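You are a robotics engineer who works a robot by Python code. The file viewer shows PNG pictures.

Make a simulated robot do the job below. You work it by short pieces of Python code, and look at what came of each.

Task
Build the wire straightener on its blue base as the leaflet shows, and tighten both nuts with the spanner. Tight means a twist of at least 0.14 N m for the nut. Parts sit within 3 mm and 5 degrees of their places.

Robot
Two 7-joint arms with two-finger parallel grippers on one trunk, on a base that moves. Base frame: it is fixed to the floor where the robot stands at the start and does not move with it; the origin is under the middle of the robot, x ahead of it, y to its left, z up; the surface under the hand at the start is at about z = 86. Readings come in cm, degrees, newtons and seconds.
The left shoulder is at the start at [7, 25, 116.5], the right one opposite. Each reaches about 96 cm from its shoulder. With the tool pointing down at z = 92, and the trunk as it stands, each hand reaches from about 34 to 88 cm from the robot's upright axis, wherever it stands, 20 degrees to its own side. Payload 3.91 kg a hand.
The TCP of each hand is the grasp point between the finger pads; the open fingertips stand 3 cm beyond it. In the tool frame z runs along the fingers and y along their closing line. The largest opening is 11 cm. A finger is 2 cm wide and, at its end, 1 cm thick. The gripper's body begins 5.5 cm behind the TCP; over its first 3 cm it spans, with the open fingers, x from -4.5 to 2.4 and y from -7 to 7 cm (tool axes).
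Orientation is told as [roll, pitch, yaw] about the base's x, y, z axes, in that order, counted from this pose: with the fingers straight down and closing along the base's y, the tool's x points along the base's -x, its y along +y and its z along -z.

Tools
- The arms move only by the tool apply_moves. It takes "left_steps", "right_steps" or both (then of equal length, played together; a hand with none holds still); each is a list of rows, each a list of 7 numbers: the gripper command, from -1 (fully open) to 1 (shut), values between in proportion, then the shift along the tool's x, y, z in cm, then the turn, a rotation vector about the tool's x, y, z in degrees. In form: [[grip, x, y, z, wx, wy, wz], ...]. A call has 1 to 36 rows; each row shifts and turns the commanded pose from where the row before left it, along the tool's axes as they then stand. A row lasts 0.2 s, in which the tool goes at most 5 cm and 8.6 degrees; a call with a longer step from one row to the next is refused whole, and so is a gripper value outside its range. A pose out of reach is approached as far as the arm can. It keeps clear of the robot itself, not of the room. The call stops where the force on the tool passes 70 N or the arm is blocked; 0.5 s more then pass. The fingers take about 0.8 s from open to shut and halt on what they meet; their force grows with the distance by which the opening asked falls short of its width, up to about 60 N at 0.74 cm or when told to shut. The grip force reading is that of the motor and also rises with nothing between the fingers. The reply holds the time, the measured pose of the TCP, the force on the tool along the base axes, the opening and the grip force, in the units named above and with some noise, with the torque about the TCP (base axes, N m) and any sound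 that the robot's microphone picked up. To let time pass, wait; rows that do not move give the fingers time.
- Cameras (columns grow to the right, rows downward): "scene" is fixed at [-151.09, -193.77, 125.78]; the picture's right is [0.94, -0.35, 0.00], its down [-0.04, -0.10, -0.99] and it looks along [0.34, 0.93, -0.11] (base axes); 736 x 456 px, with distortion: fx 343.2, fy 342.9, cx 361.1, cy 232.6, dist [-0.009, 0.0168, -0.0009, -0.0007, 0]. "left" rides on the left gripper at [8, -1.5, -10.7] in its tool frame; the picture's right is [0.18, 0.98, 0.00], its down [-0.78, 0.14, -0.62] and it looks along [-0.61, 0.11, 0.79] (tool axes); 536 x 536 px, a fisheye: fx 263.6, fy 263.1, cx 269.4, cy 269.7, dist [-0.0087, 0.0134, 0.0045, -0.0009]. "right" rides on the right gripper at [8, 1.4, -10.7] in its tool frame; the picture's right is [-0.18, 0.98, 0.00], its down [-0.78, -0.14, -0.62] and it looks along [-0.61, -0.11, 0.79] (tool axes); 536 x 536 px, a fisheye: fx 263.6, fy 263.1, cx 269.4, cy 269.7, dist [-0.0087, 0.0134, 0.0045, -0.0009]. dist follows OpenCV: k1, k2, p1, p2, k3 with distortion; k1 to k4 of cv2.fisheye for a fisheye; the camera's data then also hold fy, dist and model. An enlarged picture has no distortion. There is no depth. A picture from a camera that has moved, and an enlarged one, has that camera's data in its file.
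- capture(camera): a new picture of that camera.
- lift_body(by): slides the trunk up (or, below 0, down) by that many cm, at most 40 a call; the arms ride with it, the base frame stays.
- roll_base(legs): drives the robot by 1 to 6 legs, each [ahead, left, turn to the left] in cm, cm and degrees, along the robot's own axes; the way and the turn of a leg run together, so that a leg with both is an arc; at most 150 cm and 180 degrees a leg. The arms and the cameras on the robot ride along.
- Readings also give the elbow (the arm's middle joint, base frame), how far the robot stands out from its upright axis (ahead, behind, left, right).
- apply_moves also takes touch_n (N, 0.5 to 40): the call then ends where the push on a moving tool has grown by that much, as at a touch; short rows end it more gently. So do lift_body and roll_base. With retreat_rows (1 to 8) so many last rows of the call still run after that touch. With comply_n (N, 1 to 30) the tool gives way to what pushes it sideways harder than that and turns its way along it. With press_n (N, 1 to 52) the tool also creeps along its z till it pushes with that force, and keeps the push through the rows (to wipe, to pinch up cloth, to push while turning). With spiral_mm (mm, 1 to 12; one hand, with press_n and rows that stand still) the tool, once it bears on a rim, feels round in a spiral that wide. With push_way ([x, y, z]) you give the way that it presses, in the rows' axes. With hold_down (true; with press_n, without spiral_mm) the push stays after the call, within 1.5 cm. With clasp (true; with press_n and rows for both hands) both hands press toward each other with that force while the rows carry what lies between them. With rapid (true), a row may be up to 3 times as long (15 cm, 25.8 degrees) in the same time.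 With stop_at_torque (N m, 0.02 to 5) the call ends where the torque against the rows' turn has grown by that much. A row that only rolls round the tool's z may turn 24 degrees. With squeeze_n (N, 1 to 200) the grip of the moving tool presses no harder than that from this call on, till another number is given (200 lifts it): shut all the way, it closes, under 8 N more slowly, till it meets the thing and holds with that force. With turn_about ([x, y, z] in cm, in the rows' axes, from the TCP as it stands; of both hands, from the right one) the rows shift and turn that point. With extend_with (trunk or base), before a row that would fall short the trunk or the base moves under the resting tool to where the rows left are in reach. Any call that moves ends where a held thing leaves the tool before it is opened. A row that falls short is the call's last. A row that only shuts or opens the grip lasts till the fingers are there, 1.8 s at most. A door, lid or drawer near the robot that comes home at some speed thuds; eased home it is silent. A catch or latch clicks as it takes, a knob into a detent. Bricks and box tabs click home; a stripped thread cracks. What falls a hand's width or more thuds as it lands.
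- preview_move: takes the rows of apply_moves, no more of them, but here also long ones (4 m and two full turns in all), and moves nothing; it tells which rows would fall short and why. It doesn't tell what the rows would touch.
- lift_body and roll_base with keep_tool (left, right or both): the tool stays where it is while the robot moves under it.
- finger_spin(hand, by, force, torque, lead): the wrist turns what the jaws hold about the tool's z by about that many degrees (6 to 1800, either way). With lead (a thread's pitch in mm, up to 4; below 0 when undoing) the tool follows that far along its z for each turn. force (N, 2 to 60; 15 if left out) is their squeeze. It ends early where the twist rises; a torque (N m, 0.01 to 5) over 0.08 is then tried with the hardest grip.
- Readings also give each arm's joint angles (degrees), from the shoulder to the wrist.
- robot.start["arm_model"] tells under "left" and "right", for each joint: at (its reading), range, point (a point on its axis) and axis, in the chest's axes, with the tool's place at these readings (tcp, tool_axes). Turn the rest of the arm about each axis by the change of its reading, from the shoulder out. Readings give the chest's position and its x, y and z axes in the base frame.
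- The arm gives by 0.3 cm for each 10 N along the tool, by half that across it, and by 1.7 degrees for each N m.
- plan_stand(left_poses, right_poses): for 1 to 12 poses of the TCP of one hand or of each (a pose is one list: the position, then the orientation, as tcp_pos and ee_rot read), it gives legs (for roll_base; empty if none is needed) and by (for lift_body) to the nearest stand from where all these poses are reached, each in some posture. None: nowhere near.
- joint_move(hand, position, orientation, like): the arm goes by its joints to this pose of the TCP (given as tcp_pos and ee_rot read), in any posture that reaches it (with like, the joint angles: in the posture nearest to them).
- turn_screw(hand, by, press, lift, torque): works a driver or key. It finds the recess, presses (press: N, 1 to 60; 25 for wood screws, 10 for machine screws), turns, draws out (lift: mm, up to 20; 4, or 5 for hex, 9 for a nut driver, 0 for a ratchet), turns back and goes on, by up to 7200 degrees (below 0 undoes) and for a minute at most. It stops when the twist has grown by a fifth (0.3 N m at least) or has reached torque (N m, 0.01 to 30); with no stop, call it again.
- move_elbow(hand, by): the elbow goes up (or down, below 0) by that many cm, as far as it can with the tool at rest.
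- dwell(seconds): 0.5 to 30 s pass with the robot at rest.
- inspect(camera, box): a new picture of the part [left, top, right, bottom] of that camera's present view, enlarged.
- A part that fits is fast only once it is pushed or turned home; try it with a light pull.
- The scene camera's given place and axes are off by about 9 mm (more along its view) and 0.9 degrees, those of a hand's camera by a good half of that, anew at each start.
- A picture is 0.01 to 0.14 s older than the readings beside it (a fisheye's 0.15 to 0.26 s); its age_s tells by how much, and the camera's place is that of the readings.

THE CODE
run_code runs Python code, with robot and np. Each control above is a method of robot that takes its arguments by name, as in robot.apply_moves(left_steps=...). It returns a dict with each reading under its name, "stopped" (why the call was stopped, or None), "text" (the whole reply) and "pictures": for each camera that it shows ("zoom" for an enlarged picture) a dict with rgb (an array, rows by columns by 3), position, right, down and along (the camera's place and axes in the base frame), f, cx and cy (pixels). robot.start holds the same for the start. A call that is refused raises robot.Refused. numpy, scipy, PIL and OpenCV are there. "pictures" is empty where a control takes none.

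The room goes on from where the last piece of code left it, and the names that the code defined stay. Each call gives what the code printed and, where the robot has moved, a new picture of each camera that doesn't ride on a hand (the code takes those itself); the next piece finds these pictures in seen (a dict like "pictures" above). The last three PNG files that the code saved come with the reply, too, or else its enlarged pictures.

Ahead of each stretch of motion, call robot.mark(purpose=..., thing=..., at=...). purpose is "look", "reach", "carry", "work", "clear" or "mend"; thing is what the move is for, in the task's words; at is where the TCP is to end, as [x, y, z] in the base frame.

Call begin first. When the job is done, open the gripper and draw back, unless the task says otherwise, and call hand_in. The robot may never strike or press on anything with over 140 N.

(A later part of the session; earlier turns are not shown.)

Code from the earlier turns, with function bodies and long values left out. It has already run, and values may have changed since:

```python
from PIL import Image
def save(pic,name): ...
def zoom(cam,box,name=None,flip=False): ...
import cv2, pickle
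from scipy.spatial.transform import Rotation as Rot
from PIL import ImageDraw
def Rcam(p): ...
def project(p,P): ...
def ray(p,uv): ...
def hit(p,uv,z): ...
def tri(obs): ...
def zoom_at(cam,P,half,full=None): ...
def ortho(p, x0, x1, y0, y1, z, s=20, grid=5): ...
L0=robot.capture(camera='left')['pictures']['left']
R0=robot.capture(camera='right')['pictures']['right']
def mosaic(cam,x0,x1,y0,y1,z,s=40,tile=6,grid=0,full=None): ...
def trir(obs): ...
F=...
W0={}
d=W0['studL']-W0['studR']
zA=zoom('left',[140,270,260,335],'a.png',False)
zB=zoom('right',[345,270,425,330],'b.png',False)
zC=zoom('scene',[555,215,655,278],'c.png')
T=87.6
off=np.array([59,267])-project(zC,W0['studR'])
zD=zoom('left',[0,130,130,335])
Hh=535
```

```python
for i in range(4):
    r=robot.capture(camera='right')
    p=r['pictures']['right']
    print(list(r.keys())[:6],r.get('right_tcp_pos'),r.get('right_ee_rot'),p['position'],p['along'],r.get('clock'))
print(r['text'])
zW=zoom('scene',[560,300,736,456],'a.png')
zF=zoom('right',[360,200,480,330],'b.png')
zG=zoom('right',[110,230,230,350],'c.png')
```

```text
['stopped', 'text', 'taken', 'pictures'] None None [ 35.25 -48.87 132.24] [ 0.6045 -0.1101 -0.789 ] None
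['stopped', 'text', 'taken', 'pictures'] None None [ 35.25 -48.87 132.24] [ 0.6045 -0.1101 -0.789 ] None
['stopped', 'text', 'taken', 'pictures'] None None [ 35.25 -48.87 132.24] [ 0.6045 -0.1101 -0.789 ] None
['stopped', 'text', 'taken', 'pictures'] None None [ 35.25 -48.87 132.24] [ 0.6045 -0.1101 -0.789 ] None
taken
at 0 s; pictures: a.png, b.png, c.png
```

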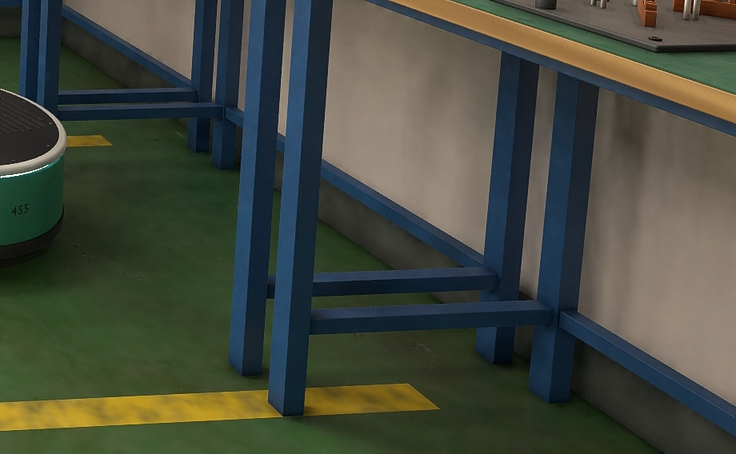

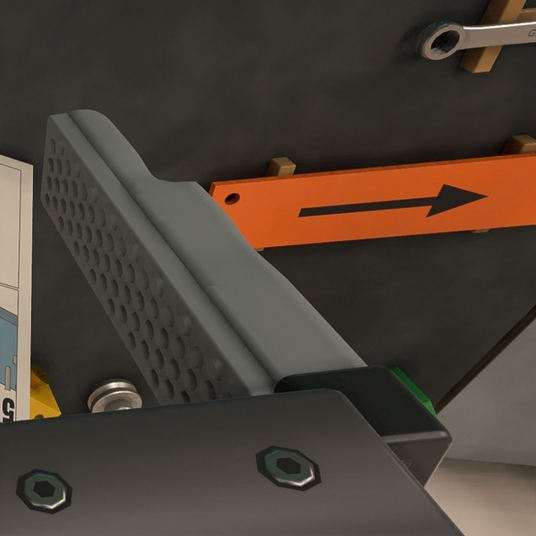

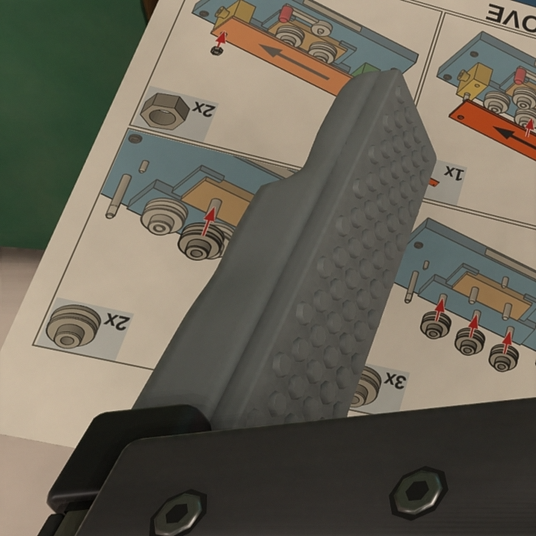

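```python
R_DOWN=np.diag([-1.,1.,-1.])
def rpy2R(rpy): return Rot.from_euler('xyz',rpy,degrees=True).as_matrix()@R_DOWN
def R2rpy(R): return Rot.from_matrix(R@R_DOWN.T).as_euler('xyz',degrees=True)
def yawR(y): return rpy2R([0,0,y])
n=np.array([np.cos(np.radians(-17)),np.sin(np.radians(-17)),0])
for uv in [(575,395),(660,452),(400,275)]:
    P=hit(zW,uv,0); print('wall foot',P.round(1),P@n)
for uv in [(303,415),(548,402)]:
    P=hit(zW,uv,0); print('leg',P.round(1),P@n)
tp=np.array(robot.start['right_tcp_pos']); Rt=rpy2R(robot.start['right_ee_rot'])
def totool(p,uv,ax,val,tp,Rt):
    o=Rt.T@(p['position']-tp); d=Rt.T@ray(p,uv); return o+d*(val-o[ax])/d[ax]
for uv in [(50,115),(95,110),(125,140),(160,181),(198,182),(262,257),(365,365)]: print(totool(zF,uv,0,1.0,tp,Rt).round(2))
print('pad',[totool(zF,uv,1,5.5,tp,Rt).round(2) for uv in [(50,115),(41,200),(250,395),(160,400)]])
print('pad',[totool(zG,uv,1,-5.5,tp,Rt).round(2) for uv in [(400,72),(436,165),(245,428),(347,415)]])
print(robot.plan_stand(right_poses=[[28,-57,92,0,0,-68],[40.4,-29.5,93,0,0,-17],[87.3,-14.5,92,0,0,0],[86.5,-25.4,92,0,0,0],[89.5,-5,92,0,0,0],[83,-34,92,0,0,0]]))
```

```text
wall foot [ 64.2 -95.6   0. ] 89.36759065871789
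wall foot [  61.  -108.9    0. ] 90.15062601315277
wall foot [ 73.9 -59.4   0. ] 88.07521500422988
leg [ 13.3 -82.1   0. ] 36.778288604083585
leg [ 57.5 -95.    0. ] 82.79109141644271
[1.   6.05 1.92]
[1.   6.79 1.84]
[1.   6.84 0.68]
[ 1.    6.82 -0.64]
[ 1.    7.28 -0.81]
[ 1.    7.2  -2.69]
[ 1.    7.2  -4.68]
pad [array([1.82, 5.5 , 0.42]), array([0.2, 5.5, 0.5]), array([ 1.64,  5.5 , -5.44]), array([ 0.09,  5.5 , -4.06])]
pad [array([-0.51, -5.5 ,  4.86]), array([-2.67, -5.5 ,  4.71]), array([-0.56, -5.5 , -3.4 ]), array([-2.54, -5.5 , -1.68])]
{'stopped': None, 'text': 'legs: [[7.5, 7.5, 0.0], [0.0, 0.0, 60.0]]\nby: 0.0', 'legs': [[7.5, 7.5, 0.0], [0.0, 0.0, 60.0]], 'by': 0.0, 'pictures': {}}
at 0 s; pictures: scene
```

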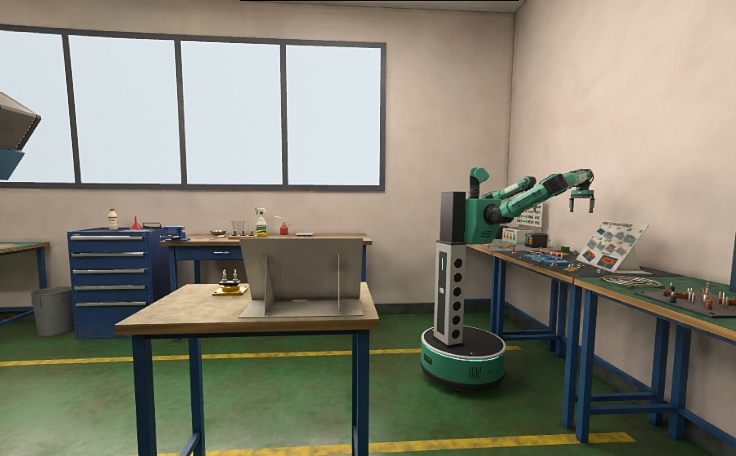

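```python
from scipy import ndimage, optimize
def rect(p,P,half,s):
    n=int(2*half*s); a=half-(np.arange(n)+.5)/s
    X,Y=np.meshgrid(P[0]+a,P[1]+a,indexing='ij')
    uv=project(p,np.stack([X,Y,np.full_like(X,P[2])],-1)).astype(np.float32)
    return cv2.remap(p['rgb'],uv[...,0],uv[...,1],cv2.INTER_CUBIC)
def fitcircle(p,P,rad,search=0.5,sign=0,rtol=0.2,half=None,arc=None):
    P=np.array(P,float); half=half or rad+search+0.25; s=130/half
    im=rect(p,P,half,s); g=ndimage.gaussian_filter(im.astype(float),(1.5,1.5,0))
    gy=np.gradient(g,axis=0); gx=np.gradient(g,axis=1)
    an=np.linspace(0,2*np.pi,72,endpoint=False) if arc is None else np.radians(np.linspace(arc[0],arc[1],60))
    c,sn=np.cos(an),np.sin(an)
    def score(cx,cy,r,order=1):
        xs=np.asarray(cx)[...,None]+r*c; ys=np.asarray(cy)[...,None]+r*sn
        v=np.stack([ndimage.map_coordinates(gx[...,k],[ys,xs],order=order)*c+ndimage.map_coordinates(gy[...,k],[ys,xs],order=order)*sn for k in range(3)],-1)
        v=np.linalg.norm(v,axis=-1) if sign==0 else np.maximum(sign*v.sum(-1),0)
        return np.sqrt(v).mean(-1)
    m=im.shape[0]/2-.5; o=np.arange(-search*s,search*s+1,2.); CX,CY=np.meshgrid(m+o,m+o); best=None
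    for r in rad*s*np.linspace(1-rtol,1+rtol,7):
        sc=score(CX,CY,r); i=np.unravel_index(sc.argmax(),sc.shape)
        if best is None or sc[i]>best[0]: best=(sc[i],CX[i],CY[i],r)
    q=optimize.minimize(lambda x:-score(x[0],x[1],x[2]),best[1:],method='Nelder-Mead',options=dict(initial_simplex=np.array(best[1:])+np.vstack([np.zeros(3),np.eye(3)]))).x
    Q=np.array([P[0]-(q[1]-m)/s,P[1]-(q[0]-m)/s,P[2]])
    I=Image.fromarray(im); d=ImageDraw.Draw(I)
    for a in np.linspace(0,2*np.pi,24,endpoint=False): d.point((q[0]+q[2]*np.cos(a),q[1]+q[2]*np.sin(a)),fill=(255,0,0)); d.point((q[0]+q[2]*np.cos(a)+1,q[1]+q[2]*np.sin(a)),fill=(255,0,0))
    d.ellipse([q[0]-1.5,q[1]-1.5,q[0]+1.5,q[1]+1.5],fill=(0,255,0))
    return Q,q[2]/s,I
def sheet(ims,name,cols=5):
    w=max(i.size[0] for _,i in ims); h=max(i.size[1] for _,i in ims)
    S=Image.new('RGB',(w*min(cols,len(ims)),h*((len(ims)+cols-1)//cols))); d=ImageDraw.Draw(S)
    for k,(t,i) in enumerate(ims):
        S.paste(i,(k%cols*w,k//cols*h)); d.text((k%cols*w+3,k//cols*h+3),t,fill=(255,255,0))
    S.save(name)
W0['nutB']=W0['nut']
W0.update(r1=hit(R0,project(R0,[46-146/30,-42-322/30,88]),89.8),r2=hit(R0,project(R0,[46-247/30,-42-751/30,88]),89.8),r3=hit(R0,project(R0,[46-555/30,-42-124/30,88]),89.8),
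  sp1=hit(R0,project(R0,[46-471/30,-42-427/30,88]),91.3),sp2=hit(R0,project(R0,[46-634/30,-42-493/30,88]),91.3))
RAD=dict(studL=.3,studR=.3,p1=.35,p2=.35,p3=.35,dL=.17,dR=.17,cam=.25,r1=.5,r2=.5,r3=.5,sp1=.35,sp2=.35,nutA=.4,nutB=.4,ring=1.0)
RAD['lever hole']=.4; RAD['cover hole']=.45
Z0={}
for cam,full in (('right',R0),('left',L0)):
    for k in RAD:
        if cam=='left' and k in('r2','sp1','sp2','r3'): continue
        Z0[cam,k]=zoom_at(cam,W0[k],2.2,full)
Z0['right','fL']=zoom('right',[360,205,410,255]); Z0['right','fR']=zoom('right',[170,235,220,285])
Z0['left','fL']=zoom('left',[330,235,390,295]); Z0['left','fR']=zoom('left',[140,205,200,265])
Z0['left','fLb']=zoom('left',[330,235,450,355]); Z0['left','fRb']=zoom('left',[80,205,200,325])
C0={}
for cam in('right','left'):
    ims=[]
    for k in RAD:
        if (cam,k) in Z0:
            Q,r_,I=fitcircle(Z0[cam,k],W0[k],RAD[k],0.4); C0[cam,k]=Q; ims.append(('%s %.3f'%(k,r_),I))
    sheet(ims,cam+'.png',5)
sheet([(k[0]+k[1],Image.fromarray(Z0[k]['rgb'])) for k in [('right','fL'),('right','fR'),('left','fL'),('left','fR')]],'f.png',2)
```

```text
at 0 s; pictures: right.png, left.png, f.png
```

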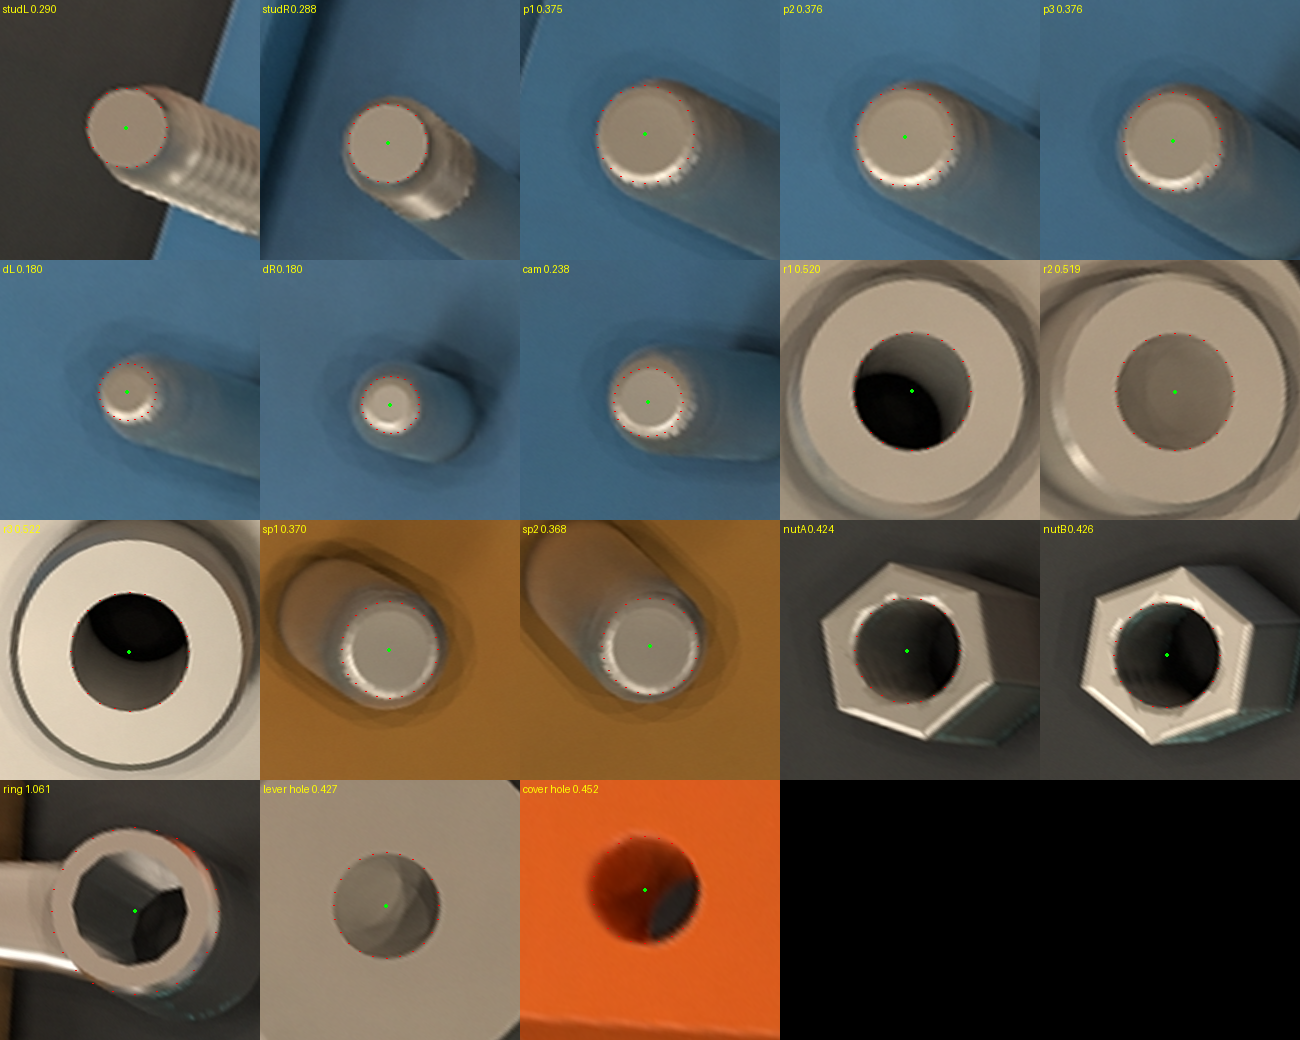

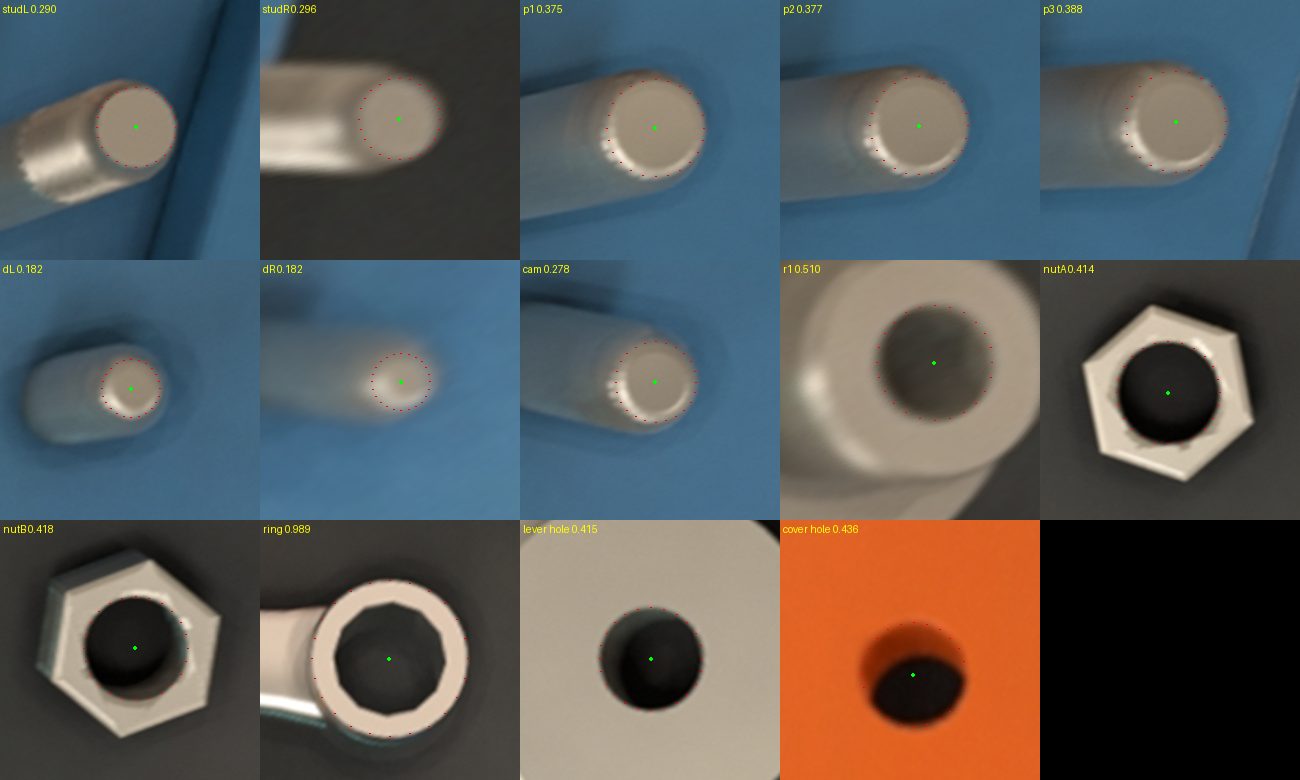

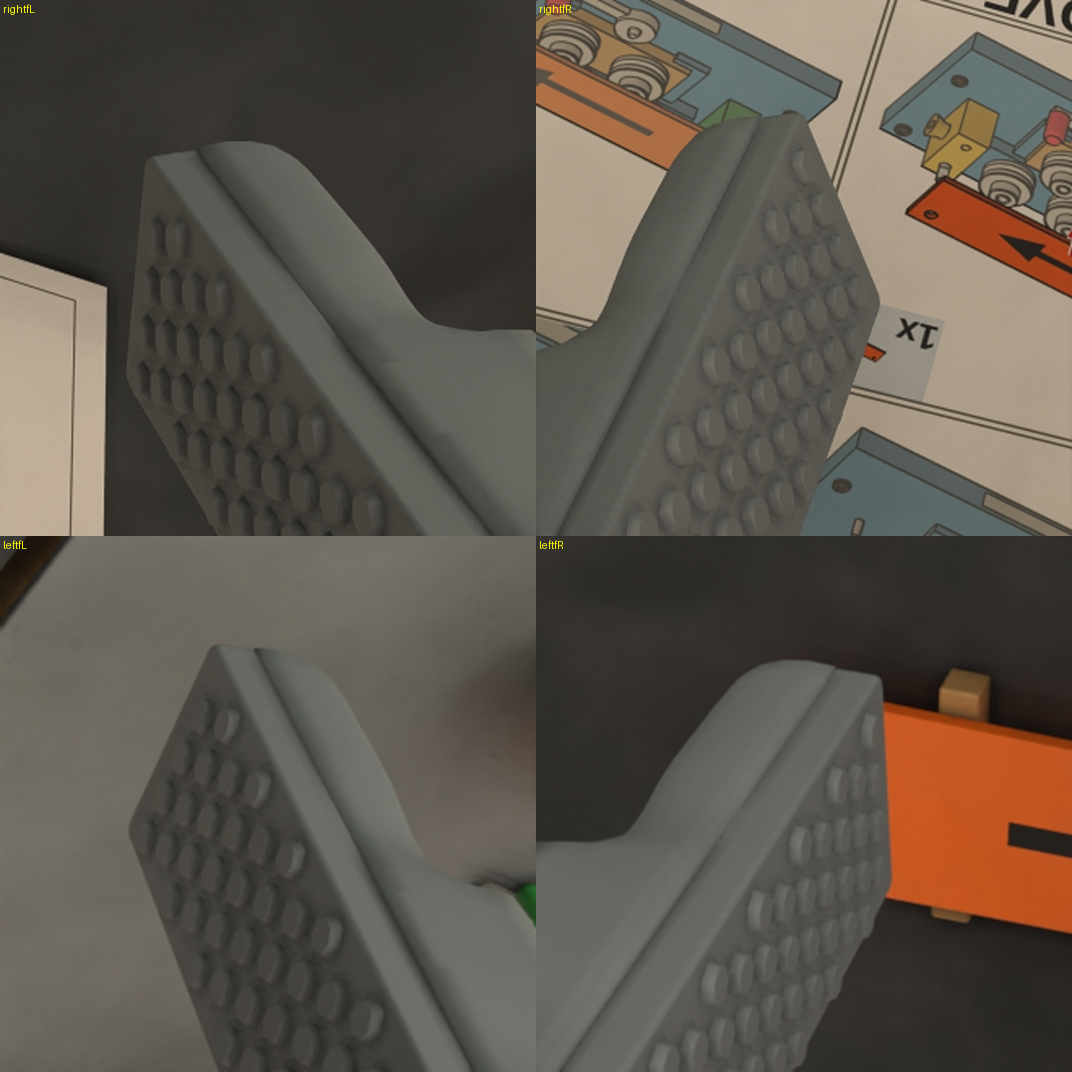

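```python
from scipy.spatial.transform import Slerp
ST={h:dict(p=np.array(robot.start[h+'_tcp_pos'],float),R=rpy2R(robot.start[h+'_ee_rot']),g=-1.0) for h in('left','right')}
LAST=robot.start
def G(op): return float(np.clip(1-2*op/11.0,-1,1))
def path(p0,R0_,g0,wps,v=4.0,w=7.5,blend=4.0,ease=2,n=None,vend=None):
    """wps: list of (pos,R,grip or None). Rounded corners, eased speed. Returns list of (p,R,g)."""
    P=[np.array(p0,float)]+[np.array(a[0],float) for a in wps]; Rs=[R0_]+[a[1] for a in wps]
    Gs=[g0]
    for a in wps: Gs.append(Gs[-1] if len(a)<3 or a[2] is None else a[2])
    # dense samples of 7+ dim polyline, cost measured in rows
    segs=[]
    for i in range(len(P)-1):
        rv=Rot.from_matrix(Rs[i].T@Rs[i+1]).as_rotvec()
        segs.append(max(np.linalg.norm(P[i+1]-P[i])/v,np.degrees(np.linalg.norm(rv))/w,abs(Gs[i+1]-Gs[i])/0.5,1e-3))
    cum=np.r_[0,np.cumsum(segs)]; tot=cum[-1]
    sl=Slerp(cum,Rot.from_matrix(np.array(Rs))); Pm=np.array(P)
    def raw(s):
        s=np.clip(s,0,tot); return np.stack([np.interp(s,cum,Pm[:,k]) for k in range(3)],-1), sl(s), np.interp(s,cum,Gs)
    def at(s):
        hw=min(blend/v/1.0,s,tot-s)
        if hw<1e-6 or len(wps)==1:
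            a,b,c=raw(np.array([s])); return a[0],b[0].as_matrix(),float(c[0])
        a,b,c=raw(s+np.linspace(-hw,hw,21)); return a.mean(0),b.mean().as_matrix(),float(c.mean())
    N=n or max(2,int(np.ceil(tot+ease)))
    t=(np.arange(N)+.5); e=min(ease+0.0,N/2)
    sp=np.minimum(1,np.minimum(t/e,(N-t)/e)) if e>0 else np.ones(N)
    S=np.cumsum(sp)/sp.sum()*tot
    return [at(s) for s in S]
def torows(p0,R0_,pts):
    rows=[]; p=np.array(p0); R=R0_
    for q,Q,g in pts:
        rows.append([float(np.clip(g,-1,1))]+[float(x) for x in R.T@(q-p)]+[float(x) for x in np.degrees(Rot.from_matrix(R.T@Q).as_rotvec())]); p,R=q,Q
    return rows
LOG=[]
def show(r,hands=('right','left')):
    global LAST
    LAST=r
    print('stopped:',r.get('stopped'),'t',r.get('clock'))
    for h in hands:
        print(h,'pos',r[h+'_tcp_pos'],'rot',r[h+'_ee_rot'],'F',r[h+'_wrist_force'],'T',r[h+'_ft_torque'],'open',r[h+'_opening'],'gf',r[h+'_grasp_force'],'\n   q',r[h+'_joint angles'],'elbow',r[h+'_elbow'],'cmd',ST[h]['p'].round(2),R2rpy(ST[h]['R']).round(1))
def sync(h,r=None):
    r=r or LAST; ST[h]['p']=np.array(r[h+'_tcp_pos'],float); ST[h]['R']=rpy2R(r[h+'_ee_rot'])
def go(right=None,left=None,preview=False,quiet=False,pk={},**kw):
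    W={h:w for h,w in(('right',right),('left',left)) if w is not None}
    pts={h:path(ST[h]['p'],ST[h]['R'],ST[h]['g'],w,**pk) for h,w in W.items()}
    N=max(len(x) for x in pts.values())
    if len(W)>1: pts={h:path(ST[h]['p'],ST[h]['R'],ST[h]['g'],w,**{**pk,'n':N}) for h,w in W.items()}
    rows={h:torows(ST[h]['p'],ST[h]['R'],x) for h,x in pts.items()}
    if preview:
        if N>36:
            k=int(np.ceil(N/36)); rows={h:torows(ST[h]['p'],ST[h]['R'],x[::-1][::k][::-1]) for h,x in pts.items()}
        r=robot.preview_move(**{h+'_steps':x for h,x in rows.items()}); print(N,'rows;',r['text']); return r
    for a in range(0,N,36):
        r=robot.apply_moves(**{h+'_steps':x[a:a+36] for h,x in rows.items()},**kw)
        for h in W:
            q,Q,g=pts[h][min(a+36,N)-1]; ST[h].update(p=q,R=Q,g=g)
            if r['stopped']: sync(h,r)
        if r['stopped']: break
    LOG.append(r)
    if not quiet: show(r,tuple(W))
    else: globals()['LAST']=r
    return r
def grip(h,op,nrows=1,**kw):
    g=1.0 if op is None else G(op); ST[h]['g']=g
    r=robot.apply_moves(**{h+'_steps':[[g,0,0,0,0,0,0]]*nrows},**kw); show(r,(h,)); LOG.append(r); return r
a,b=C0['right','sp1'],C0['right','sp2']; sc=(a+b)/2; az=np.degrees(np.arctan2(*(a-b)[[1,0]])); print(sc,az,np.linalg.norm(a-b))
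hov=[sc[0],sc[1],101.5]
go(right=[(hov,yawR(az-90),G(8.0))],preview=True)
```

```text
[ 28.16574915 -56.69780288  91.3       ] 22.178119393649656 5.398026011801413
12 rows; every row is in reach
at 0 s; pictures: scene
```

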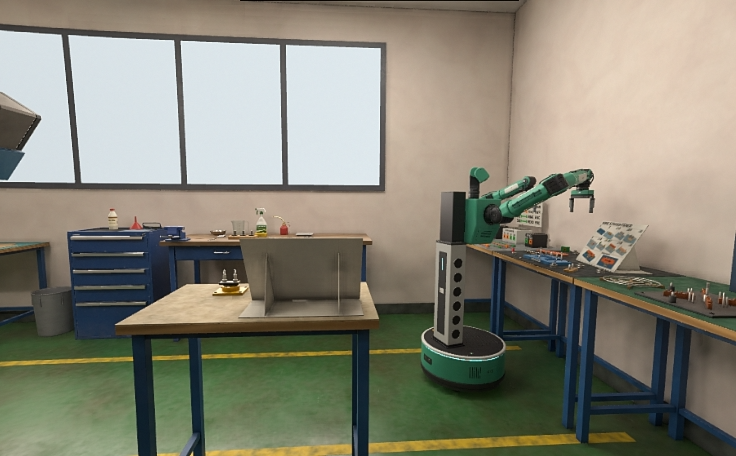

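```python
robot.mark(purpose='reach',thing='slider with two pins',at=[float(sc[0]),float(sc[1]),92.0])
r=go(right=[(hov,yawR(az-90),G(8.0))])
print(r['text'])
VIEWS={}
def newview(name,cam):
    full=robot.capture(camera=cam)['pictures'][cam]
    VIEWS[name]=dict(cam=cam,full=full,tcp=np.array(LAST[cam+'_tcp_pos']),rot=np.array(LAST[cam+'_ee_rot']),cmd_p=ST[cam]['p'].copy(),cmd_R=ST[cam]['R'].copy(),obs={},z={})
    return full
VIEWS['R0']=dict(cam='right',full=R0,tcp=np.array(robot.start['right_tcp_pos']),rot=np.array(robot.start['right_ee_rot']),obs={},z={})
VIEWS['L0']=dict(cam='left',full=L0,tcp=np.array(robot.start['left_tcp_pos']),rot=np.array(robot.start['left_ee_rot']),obs={},z={})
for (cam,k),Q in C0.items():
    if (cam,k) in [('right','ring')]: continue
    V=VIEWS['R0' if cam=='right' else 'L0']; z=Z0[cam,k]; d=Rcam(z)@(Q-z['position']); V['obs'][k]=d/np.linalg.norm(d)
f=newview('R1','right'); save(f,'a.png')
for nm in VIEWS:
    V=VIEWS[nm]; Rt=rpy2R(V['rot']); print(nm,(Rt.T@(V['full']['position']-V['tcp'])).round(3),(Rcam(V['full'])@Rt).round(4).tolist())
```

```text
stopped: None t 3.5
right pos [28.06, -56.48, 101.35] rot [-0.1, 0.3, -67.6] F [0.2, 0.2, 0.7] T [-0.01, 0.01, -0.01] open 8.01 gf 0.0 
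   q [41.2, 125.9, -55.8, 127.2, 107.0, -68.1, 74.0] elbow [-6.46, -58.39, 133.99] cmd [ 28.17 -56.7  101.5 ] [  0.    0.  -67.8]
clock: 3.5
left_tcp_pos: [49.83, -4.83, 120.21]
left_ee_rot: [0.1, 0.2, 0.1]
left_wrist_force: [0.3, -0.3, -0.7]
left_ft_torque: [0.0, 0.0, -0.01]
left_opening: 11.02
left_grasp_force: 0.0
left_joint angles: [102.4, 9.4, -70.3, 91.5, -76.3, 110.9, -93.2]
left_elbow: [45.8, 29.72, 125.86]
right_tcp_pos: [28.06, -56.48, 101.35]
right_ee_rot: [-0.1, 0.3, -67.6]
right_wrist_force: [0.2, 0.2, 0.7]
right_ft_torque: [-0.01, 0.01, -0.01]
right_opening: 8.01
right_grasp_force: 0.0
right_joint angles: [41.2, 125.9, -55.8, 127.2, 107.0, -68.1, 74.0]
right_elbow: [-6.46, -58.39, 133.99]
right joints allow a turn about the tool's z of: [120.0, -250.0]
trunk travel left (down, up): [-60.0, 34.0]
robot x, y, heading: [-0.19, 0.06, 0.0]
stands out: [54.7, 29.0, 36.6, 66.4]
chest position: [0.21, -0.15, 116.47]
chest axes: [[1.0, 0.0, -0.0025], [0.0, 1.0, 0.0018], [0.0025, -0.0018, 1.0]]
R0 [  7.87   1.45 -10.67] [[-0.1793, 0.9838, 0.0], [-0.7762, -0.1415, -0.6145], [-0.6045, -0.1101, 0.789]]
L0 [  7.981  -1.417 -10.955] [[0.1763, 0.9844, -0.0001], [-0.7749, 0.1387, -0.6166], [-0.6069, 0.1087, 0.7873]]
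R1 [  7.968   1.414 -10.821] [[-0.1802, 0.9836, 0.0007], [-0.7749, -0.1416, -0.6161], [-0.606, -0.1117, 0.7876]]
at 4 s; pictures: scene, a.png
```

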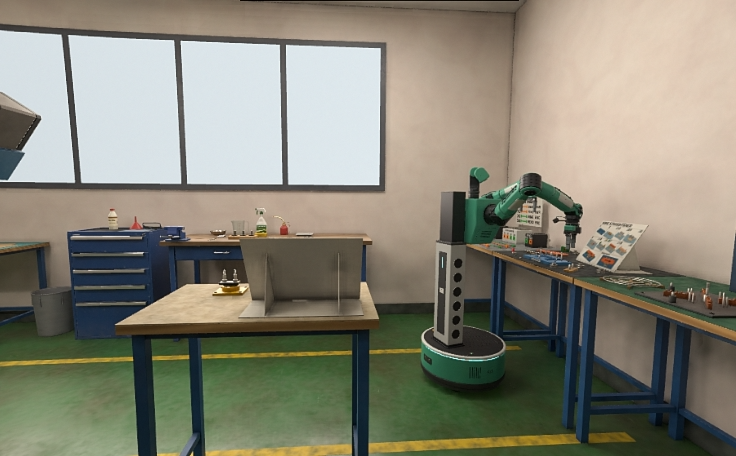

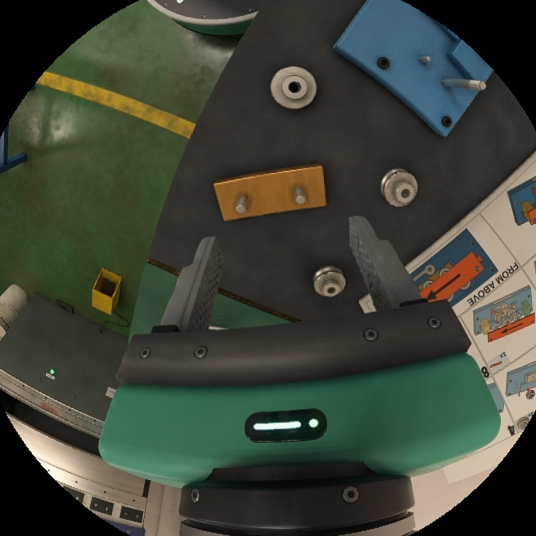

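```python
CAL={'right':np.zeros(6),'left':np.zeros(6)}   # shift (cm, camera axes), turn (rad, camera axes)
def fix(p,cam,cal=None):
    c=CAL[cam] if cal is None else cal
    Rc=Rcam(p); U,_,Vt=np.linalg.svd(Rc); Rc=U@Vt
    Rn=(Rc.T@Rot.from_rotvec(c[3:]).as_matrix()).T
    q=dict(p); q.update(position=p['position']+Rc.T@c[:3],right=Rn[0],down=Rn[1],along=Rn[2]); return q
def vfix(p,vn):
    V=VIEWS[vn]; q=fix(p,V['cam'])
    return q
def measure(vn,items,name='m.png',search=0.6,half=1.8,cols=5,store=True):
    V=VIEWS[vn]; cam=V['cam']; ims=[]; out={}
    for it in items:
        k=it if isinstance(it,str) else it[0]; kw={} if isinstance(it,str) else dict(it[1])
        P=np.array(kw.pop('P',W0.get(k)),float); rad=kw.pop('rad',RAD.get(k)); se=kw.pop('search',search)
        z=V['z'].get(k)
        if z is None:
            try: z=zoom_at(cam,P,max(half,rad+se+.4),fix(V['full'],cam))
            except Exception as e: print(k,'no view',e); continue
            V['z'][k]=z
        zf=fix(z,cam)
        Q,r_,I=fitcircle(zf,P,rad,se,**kw); d=Rcam(zf)@(Q-zf['position'])
        if store: V['obs'][k]=d/np.linalg.norm(d)
        out[k]=Q; ims.append(('%s %.3f'%(k,r_),I)); print(k,Q.round(3),'d',(Q-P).round(2)[:2],'r %.3f'%r_)
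    sheet(ims,name,cols); return out
measure('R1',['sp1','sp2','r1','r2','r3','studR','dR'],search=0.9)
print(robot.capture(camera='left')['pictures']['left']['position'],L0['position'])
VIEWS['R1']['z']['fL']=zoom('right',[335,205,385,255]); VIEWS['R1']['z']['fR']=zoom('right',[185,228,235,278])
sheet([(k,Image.fromarray(VIEWS['R1']['z'][k]['rgb'])) for k in('fL','fR')],'f.png',2)
```

```text
sp1 [ 30.707 -56.54   91.3  ] d [ 0.04 -0.86] r 0.360
sp2 [ 25.868 -58.481  91.3  ] d [ 0.23 -0.76] r 0.358
r1 [ 41.232 -52.332  89.8  ] d [0.34 0.24] r 0.397
r2 [ 37.668 -67.108  89.8  ] d [ 0.   -0.82] r 0.511
r3 [ 27.531 -46.128  89.8  ] d [-0.28  0.11] r 0.427
studR [ 41.096 -41.574  94.818] d [ 0.14 -0.89] r 0.235
dR [ 37.744 -40.748  90.678] d [-0.21 -1.04] r 0.128
[ 41.91  -6.28 131.2 ] [ 41.93  -6.32 131.17]
at 4 s; pictures: m.png, f.png
```

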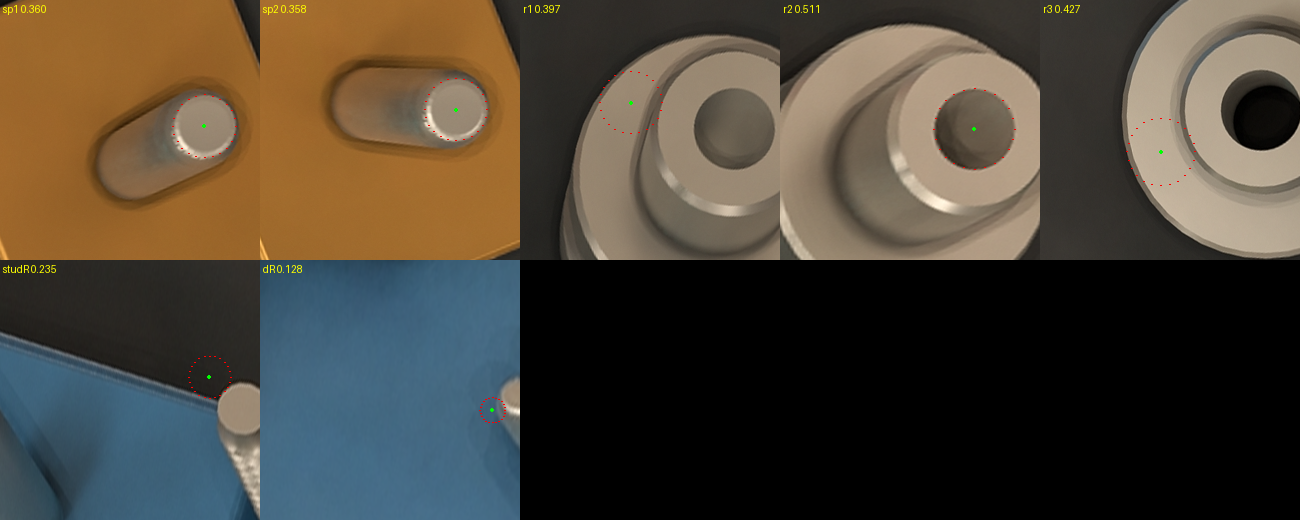

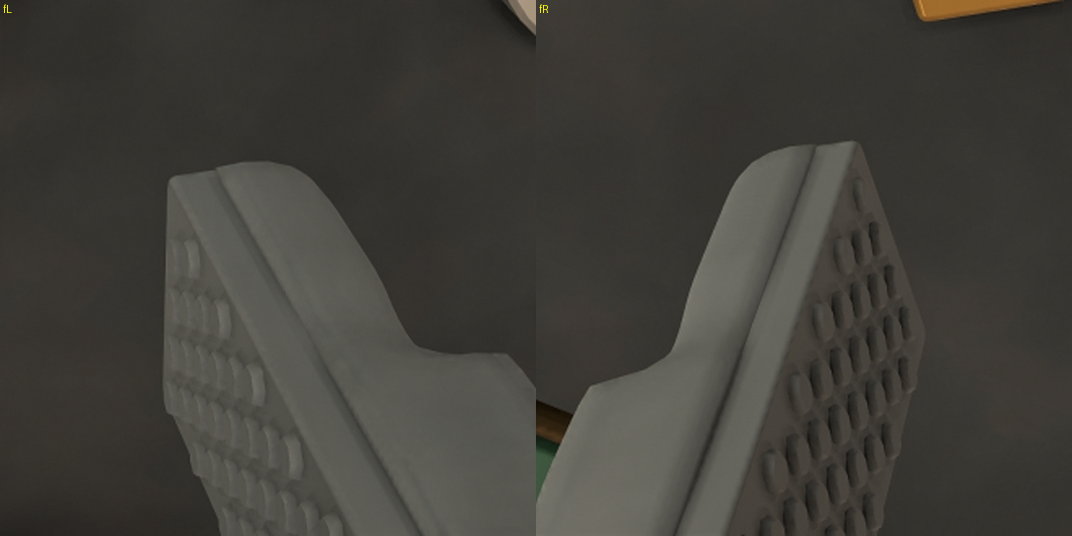

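```python
measure('R1',[('r1',dict(P=W0['r1']+[0,-1.05,0])),('r3',dict(P=W0['r3']+[0.25,-1.15,0])),('studR',dict(P=W0['studR']+[-.2,-1.25,0])),('dR',dict(P=W0['dR']+[-.05,-1.3,0]))],search=0.3)
# nominal mounts (tool frame)
def nominal(cam):
    s=1 if cam=='right' else -1
    al=np.array([-0.6055,-0.1102*s,0.7882]); al/=np.linalg.norm(al)
    rt=np.array([-0.1102*s,0.6055,0]); rt/=np.linalg.norm(rt)
    return np.array([7.96,1.44*s,-10.75]),np.array([rt,np.cross(al,rt),al])
def cdir(z,uv):
    d=np.array([(uv[0]-z['cx'])/z['f'],(uv[1]-z['cy'])/z['f'],1]); return d/np.linalg.norm(d)
FING=[('right',cdir(Z0['right','fL'],(148,157)),(1,1,10.97)),('right',cdir(Z0['right','fL'],(127,384)),(-1,1,10.97)),
      ('right',cdir(Z0['right','fR'],(268,112)),(1,-1,10.97)),('right',cdir(Z0['right','fR'],(345,302)),(-1,-1,10.97)),
      ('right',cdir(VIEWS['R1']['z']['fL'],(169,177)),(1,1,8.01)),('right',cdir(VIEWS['R1']['z']['fR'],(322,141)),(1,-1,8.01)),('right',cdir(VIEWS['R1']['z']['fR'],(390,335)),(-1,-1,8.01)),
      ('left',cdir(Z0['left','fL'],(216,108)),(1,1,11.02)),('left',cdir(Z0['left','fL'],(127,293)),(-1,1,11.02)),
      ('left',cdir(Z0['left','fR'],(345,140)),(1,-1,11.02)),('left',cdir(Z0['left','fR'],(356,355)),(-1,-1,11.02))]
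FIXZ={}
def BA(sp=0.03,sr=0.05,verbose=True,extra=None):
    cnt={}
    for V in VIEWS.values():
        for k in V['obs']: cnt[k]=cnt.get(k,0)+1
    ks=[k for k in cnt if cnt[k]>=2]; vs=[v for v in VIEWS if any(k in ks for k in VIEWS[v]['obs'])]
    x0=np.r_[CAL['right'],CAL['left'],[1.0,3.0,0.0],np.zeros(6*len(vs)),np.concatenate([W0[k] for k in ks])]
    base={}
    for v in vs:
        U,_,Vt=np.linalg.svd(Rcam(VIEWS[v]['full'])); base[v]=(U@Vt,VIEWS[v]['full']['position'])
    def res(x,det=False):
        cal={'right':x[:6],'left':x[6:12]}; fw,fz,fy=x[12:15]; dv=x[15:15+6*len(vs)].reshape(-1,6); X=dict(zip(ks,x[15+6*len(vs):].reshape(-1,3)))
        RC={c:Rot.from_rotvec(cal[c][3:]).as_matrix() for c in cal}
        out=[];D=[]
        for i,v in enumerate(vs):
            V=VIEWS[v]; c=cal[V['cam']]; Rc,pc=base[v]
            Rw=Rot.from_rotvec(dv[i,3:]).as_matrix()@Rc.T@RC[V['cam']]; o=pc+Rc.T@c[:3]+dv[i,:3]
            for k,d in V['obs'].items():
                if k in X:
                    q=Rw.T@(X[k]-o); L=np.linalg.norm(q); e=np.cross(q/L,d); out.append(e*L/(0.012+0.0004*L)); D.append((v,k,np.linalg.norm(e)*L))
            out.append(dv[i,:3]/sp); out.append(dv[i,3:]/np.radians(sr))
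        for cam,d,(sx,sy,op) in FING:
            pm,Rm=nominal(cam); c=cal[cam]; Rw=Rm.T@RC[cam]; o=pm+Rm.T@c[:3]
            q=Rw.T@(np.array([sx*fw,sy*(op/2+fy),fz])-o); L=np.linalg.norm(q); e=np.cross(q/L,d); out.append(e*L/0.025); D.append((cam,'fing',np.linalg.norm(e)*L))
        for c in cal.values(): out.append(c[:3]/0.45); out.append(c[3:]/np.radians(0.45))
        out.append([(fw-1)/0.1,(fz-3)/0.05,fy/0.08])
        if extra: out.append(extra(X))
        return (D,X,dv) if det else np.concatenate(out)
    s=optimize.least_squares(res,x0,loss='soft_l1',f_scale=2.0,x_scale='jac')
    D,X,dv=res(s.x,True); CAL['right']=s.x[:6].copy(); CAL['left']=s.x[6:12].copy(); W0.update({k:v.copy() for k,v in X.items()})
    sd=np.sqrt(np.diag(np.linalg.pinv(s.jac.T@s.jac)))
    for i,v in enumerate(vs): VIEWS[v]['dv']=dv[i].copy()
    if verbose:
        for j,c in enumerate(('right','left')):
            pm,Rm=nominal(c); print(c,'shift tool',(Rm.T@CAL[c][:3]).round(3),'+-',sd[6*j:6*j+3].round(2),'rot',np.degrees(CAL[c][3:]).round(2),'+-',np.degrees(sd[6*j+3:6*j+6]).round(2))
        print('finger',s.x[12:15].round(3),'cost',round(s.cost,1),'n',len(D),'worst',[(a,b,round(c,3)) for a,b,c in sorted(D,key=lambda t:-t[2])[:6]])
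        print({v:(dv[i,:3].round(2).tolist(),np.degrees(dv[i,3:]).round(2).tolist()) for i,v in enumerate(vs[-4:],len(vs)-len(vs[-4:]))})
        print({k:X[k].round(2).tolist() for k in ks})
BA()
```

```text
r1 [ 40.906 -53.643  89.8  ] d [ 0.01 -0.02] r 0.515
r3 [ 28.066 -47.399  89.8  ] d [ 0.   -0.01] r 0.511
studR [ 40.748 -41.942  94.818] d [-0.01 -0.01] r 0.285
dR [ 37.885 -41.006  90.678] d [-0.02  0.  ] r 0.176
right shift tool [ 0.305 -0.804  0.164] +- [0.04 0.05 0.12] rot [ 0.14 -0.11 -0.64] +- [0.14 0.13 0.08]
left shift tool [0.441 0.025 0.149] +- [0.05 0.06 0.12] rot [0.13 0.23 0.13] +- [0.19 0.14 0.07]
finger [0.962 2.996 0.006] cost 7.9 n 48 worst [('right', 'fing', np.float64(0.034)), ('left', 'fing', np.float64(0.027)), ('right', 'fing', np.float64(0.026)), ('left', 'fing', np.float64(0.025)), ('L0', 'dR', np.float64(0.022)), ('R0', 'dR', np.float64(0.017))]
{'R0': ([-0.0, 0.01, 0.01], [0.02, 0.0, -0.01]), 'L0': ([-0.0, -0.0, -0.0], [-0.01, 0.0, 0.01]), 'R1': ([0.0, -0.01, -0.0], [-0.0, 0.0, -0.0])}
{'studL': [46.72, -20.81, 93.59], 'studR': [40.48, -41.48, 93.57], 'p1': [45.73, -25.93, 91.72], 'p2': [44.11, -31.29, 91.71], 'p3': [42.5, -36.65, 91.68], 'dL': [43.62, -19.86, 89.3], 'dR': [37.38, -40.53, 89.27], 'cam': [36.18, -28.9, 89.65], 'r1': [40.59, -53.78, 88.42], 'r2': [37.38, -68.05, 88.29], 'r3': [27.08, -47.34, 88.46], 'sp1': [30.05, -57.11, 89.52], 'sp2': [24.86, -59.27, 89.51], 'nutA': [39.63, -5.7, 86.62], 'nutB': [33.19, -16.24, 86.65], 'lever hole': [44.73, 0.8, 87.06], 'cover hole': [68.47, 0.55, 87.46]}
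at 4 s; pictures: m.png
```

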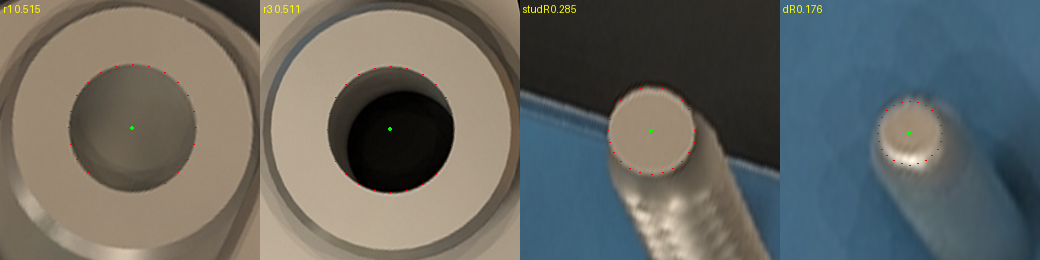

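```python
def extra(X):
    o=[]
    for g in [('studL','studR'),('p1','p2','p3'),('r1','r2','r3'),('sp1','sp2'),('nutA','nutB'),('dL','dR')]:
        g=[k for k in g if k in X]
        for k in g[1:]: o.append((X[k][2]-X[g[0]][2])/0.02)
    return np.array(o)
BA(extra=extra)
def remap_pt(pic,cam,P):
    # a point picked with the uncorrected camera -> corrected origin and point on the ray
    q=fix(pic,cam); d=Rcam(pic)@(np.array(P,float)-pic['position']); return q['position'],q['position']+Rcam(q).T@d
for k,(a,b) in F.items():
    if k in RAD: continue
    X,e=trir([remap_pt(R0,'right',[56-a[1]/28,-8-a[0]/28,89]),remap_pt(L0,'left',[56-b[1]/28,-8-b[0]/28,89])]); W0[k]=X; print(k,X.round(2),round(e,2))
d=W0['studL']-W0['studR']; AZ=np.degrees(np.arctan2(d[1],d[0])); print(np.linalg.norm(d),AZ)
U=-d/np.linalg.norm(d); U[2]=0; Vv=np.array([-U[1],U[0],0]); O=(W0['studL']+W0['studR'])/2; O[2]=0
def uv_(P): return np.array([(P-O)@U,(P-O)@Vv,P[2]])
for k in ['studL','studR','p1','p2','p3','dL','dR','cam','cFL','cFR','blkFL','blkFR','railL','railR']: print(k,uv_(W0[k]).round(2))
def orthoR(p,C,ax,hu,hv,s=60,grid=1,lab=True):
    # picture: right = ax, up = ax turned left by 90 deg; centred on C
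    ax=np.array([ax[0],ax[1],0.]); ax/=np.linalg.norm(ax); up=np.array([-ax[1],ax[0],0])
    us=-hu+(np.arange(int(2*hu*s))+.5)/s; vs=hv-(np.arange(int(2*hv*s))+.5)/s
    Pw=np.array(C,float)+us[None,:,None]*ax+vs[:,None,None]*up
    uv=project(p,Pw).astype(np.float32)
    im=Image.fromarray(cv2.remap(p['rgb'],uv[...,0],uv[...,1],cv2.INTER_CUBIC))
    if grid:
        d=ImageDraw.Draw(im,'RGBA')
        for u in np.arange(-int(hu/grid)*grid,hu,grid):
            d.line([((u+hu)*s,0),((u+hu)*s,im.size[1])],fill=(0,255,255,110 if abs(u)<1e-6 else 45)); d.text(((u+hu)*s+2,2),'%g'%round(u,2),fill=(255,255,0))
        for v in np.arange(-int(hv/grid)*grid,hv,grid):
            d.line([(0,(hv-v)*s),(im.size[0],(hv-v)*s)],fill=(0,255,255,110 if abs(v)<1e-6 else 45)); d.text((2,(hv-v)*s),'%g'%round(v,2),fill=(255,255,0))
    return im
def zf_at(cam,P,half,full=None):
    full=full or robot.capture(camera=cam)['pictures'][cam]
    return fix(zoom_at(cam,P,half,fix(full,cam)),cam)
sc=(W0['sp1']+W0['sp2'])/2; sa=W0['sp2']-W0['sp1']
z=zf_at('right',[sc[0],sc[1],87],6)
orthoR(z,[sc[0],sc[1],86.95],sa,6.5,3.5,80).save('a.png')
C=O-3.4*Vv+[0,0,88.5]
z=zf_at('left',C,7.5); orthoR(z,C,U,7.5,4.5,70).save('b.png')
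```

```text
right shift tool [ 0.326 -0.793  0.161] +- [0.04 0.04 0.11] rot [ 0.08 -0.14 -0.63] +- [0.12 0.12 0.08]
left shift tool [0.46  0.034 0.151] +- [0.04 0.06 0.11] rot [0.07 0.2  0.12] +- [0.18 0.14 0.07]
finger [0.964 2.996 0.01 ] cost 8.9 n 48 worst [('right', 'fing', np.float64(0.034)), ('left', 'fing', np.float64(0.027)), ('right', 'fing', np.float64(0.026)), ('left', 'fing', np.float64(0.025)), ('L0', 'dR', np.float64(0.022)), ('R0', 'dR', np.float64(0.018))]
{'R0': ([-0.01, 0.01, 0.0], [0.02, 0.02, -0.02]), 'L0': ([-0.0, 0.0, -0.0], [-0.0, 0.0, 0.01]), 'R1': ([0.01, -0.01, 0.0], [-0.02, -0.01, 0.0])}
{'studL': [46.74, -20.82, 93.57], 'studR': [40.49, -41.49, 93.57], 'p1': [45.75, -25.94, 91.7], 'p2': [44.13, -31.3, 91.7], 'p3': [42.51, -36.67, 91.69], 'dL': [43.64, -19.87, 89.27], 'dR': [37.39, -40.54, 89.27], 'cam': [36.2, -28.91, 89.63], 'r1': [40.6, -53.8, 88.41], 'r2': [37.36, -68.01, 88.4], 'r3': [27.09, -47.35, 88.41], 'sp1': [30.05, -57.12, 89.55], 'sp2': [24.87, -59.27, 89.55], 'nutA': [39.66, -5.7, 86.6], 'nutB': [33.21, -16.24, 86.61], 'lever hole': [44.77, 0.8, 87.03], 'cover hole': [68.52, 0.55, 87.44]}
sBL [ 50.16 -18.81  88.06] 0.01
sFL [ 41.9  -16.33  88.14] 0.01
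sBR [ 42.26 -45.02  88.05] 0.02
sFR [ 34.   -42.54  88.12] 0.02
nut [ 33.23 -16.22  86.52] 0.01
cFL [ 38.43 -13.86  87.54] 0.02
cFR [ 29.78 -42.57  87.67] 0.06
blkFL [ 44.62 -22.54  88.75] 0.01
blkFR [ 39.72 -38.98  88.78] 0.0
railL [ 39.28 -22.98  88.45] 0.02
railR [ 35.49 -35.59  88.35] 0.04
21.59581220878351 73.18006448917288
studL [-10.8    0.    93.57]
studR [10.8   0.   93.57]
p1 [-5.6   0.54 91.7 ]
p2 [-1.00e-02  5.40e-01  9.17e+01]
p3 [ 5.6   0.54 91.69]
dL [-10.81  -3.24  89.27]
dR [10.79 -3.24 89.27]
cam [-0.   -7.75 89.63]
cFL [-15.05  -9.97  87.54]
cFR [14.93 -9.94 87.67]
blkFL [-8.54 -1.53 88.75]
blkFR [ 8.62 -1.46 88.78]
railL [-6.57 -6.51 88.45]
railR [ 6.6  -6.49 88.35]
at 4 s; pictures: a.png, b.png
```

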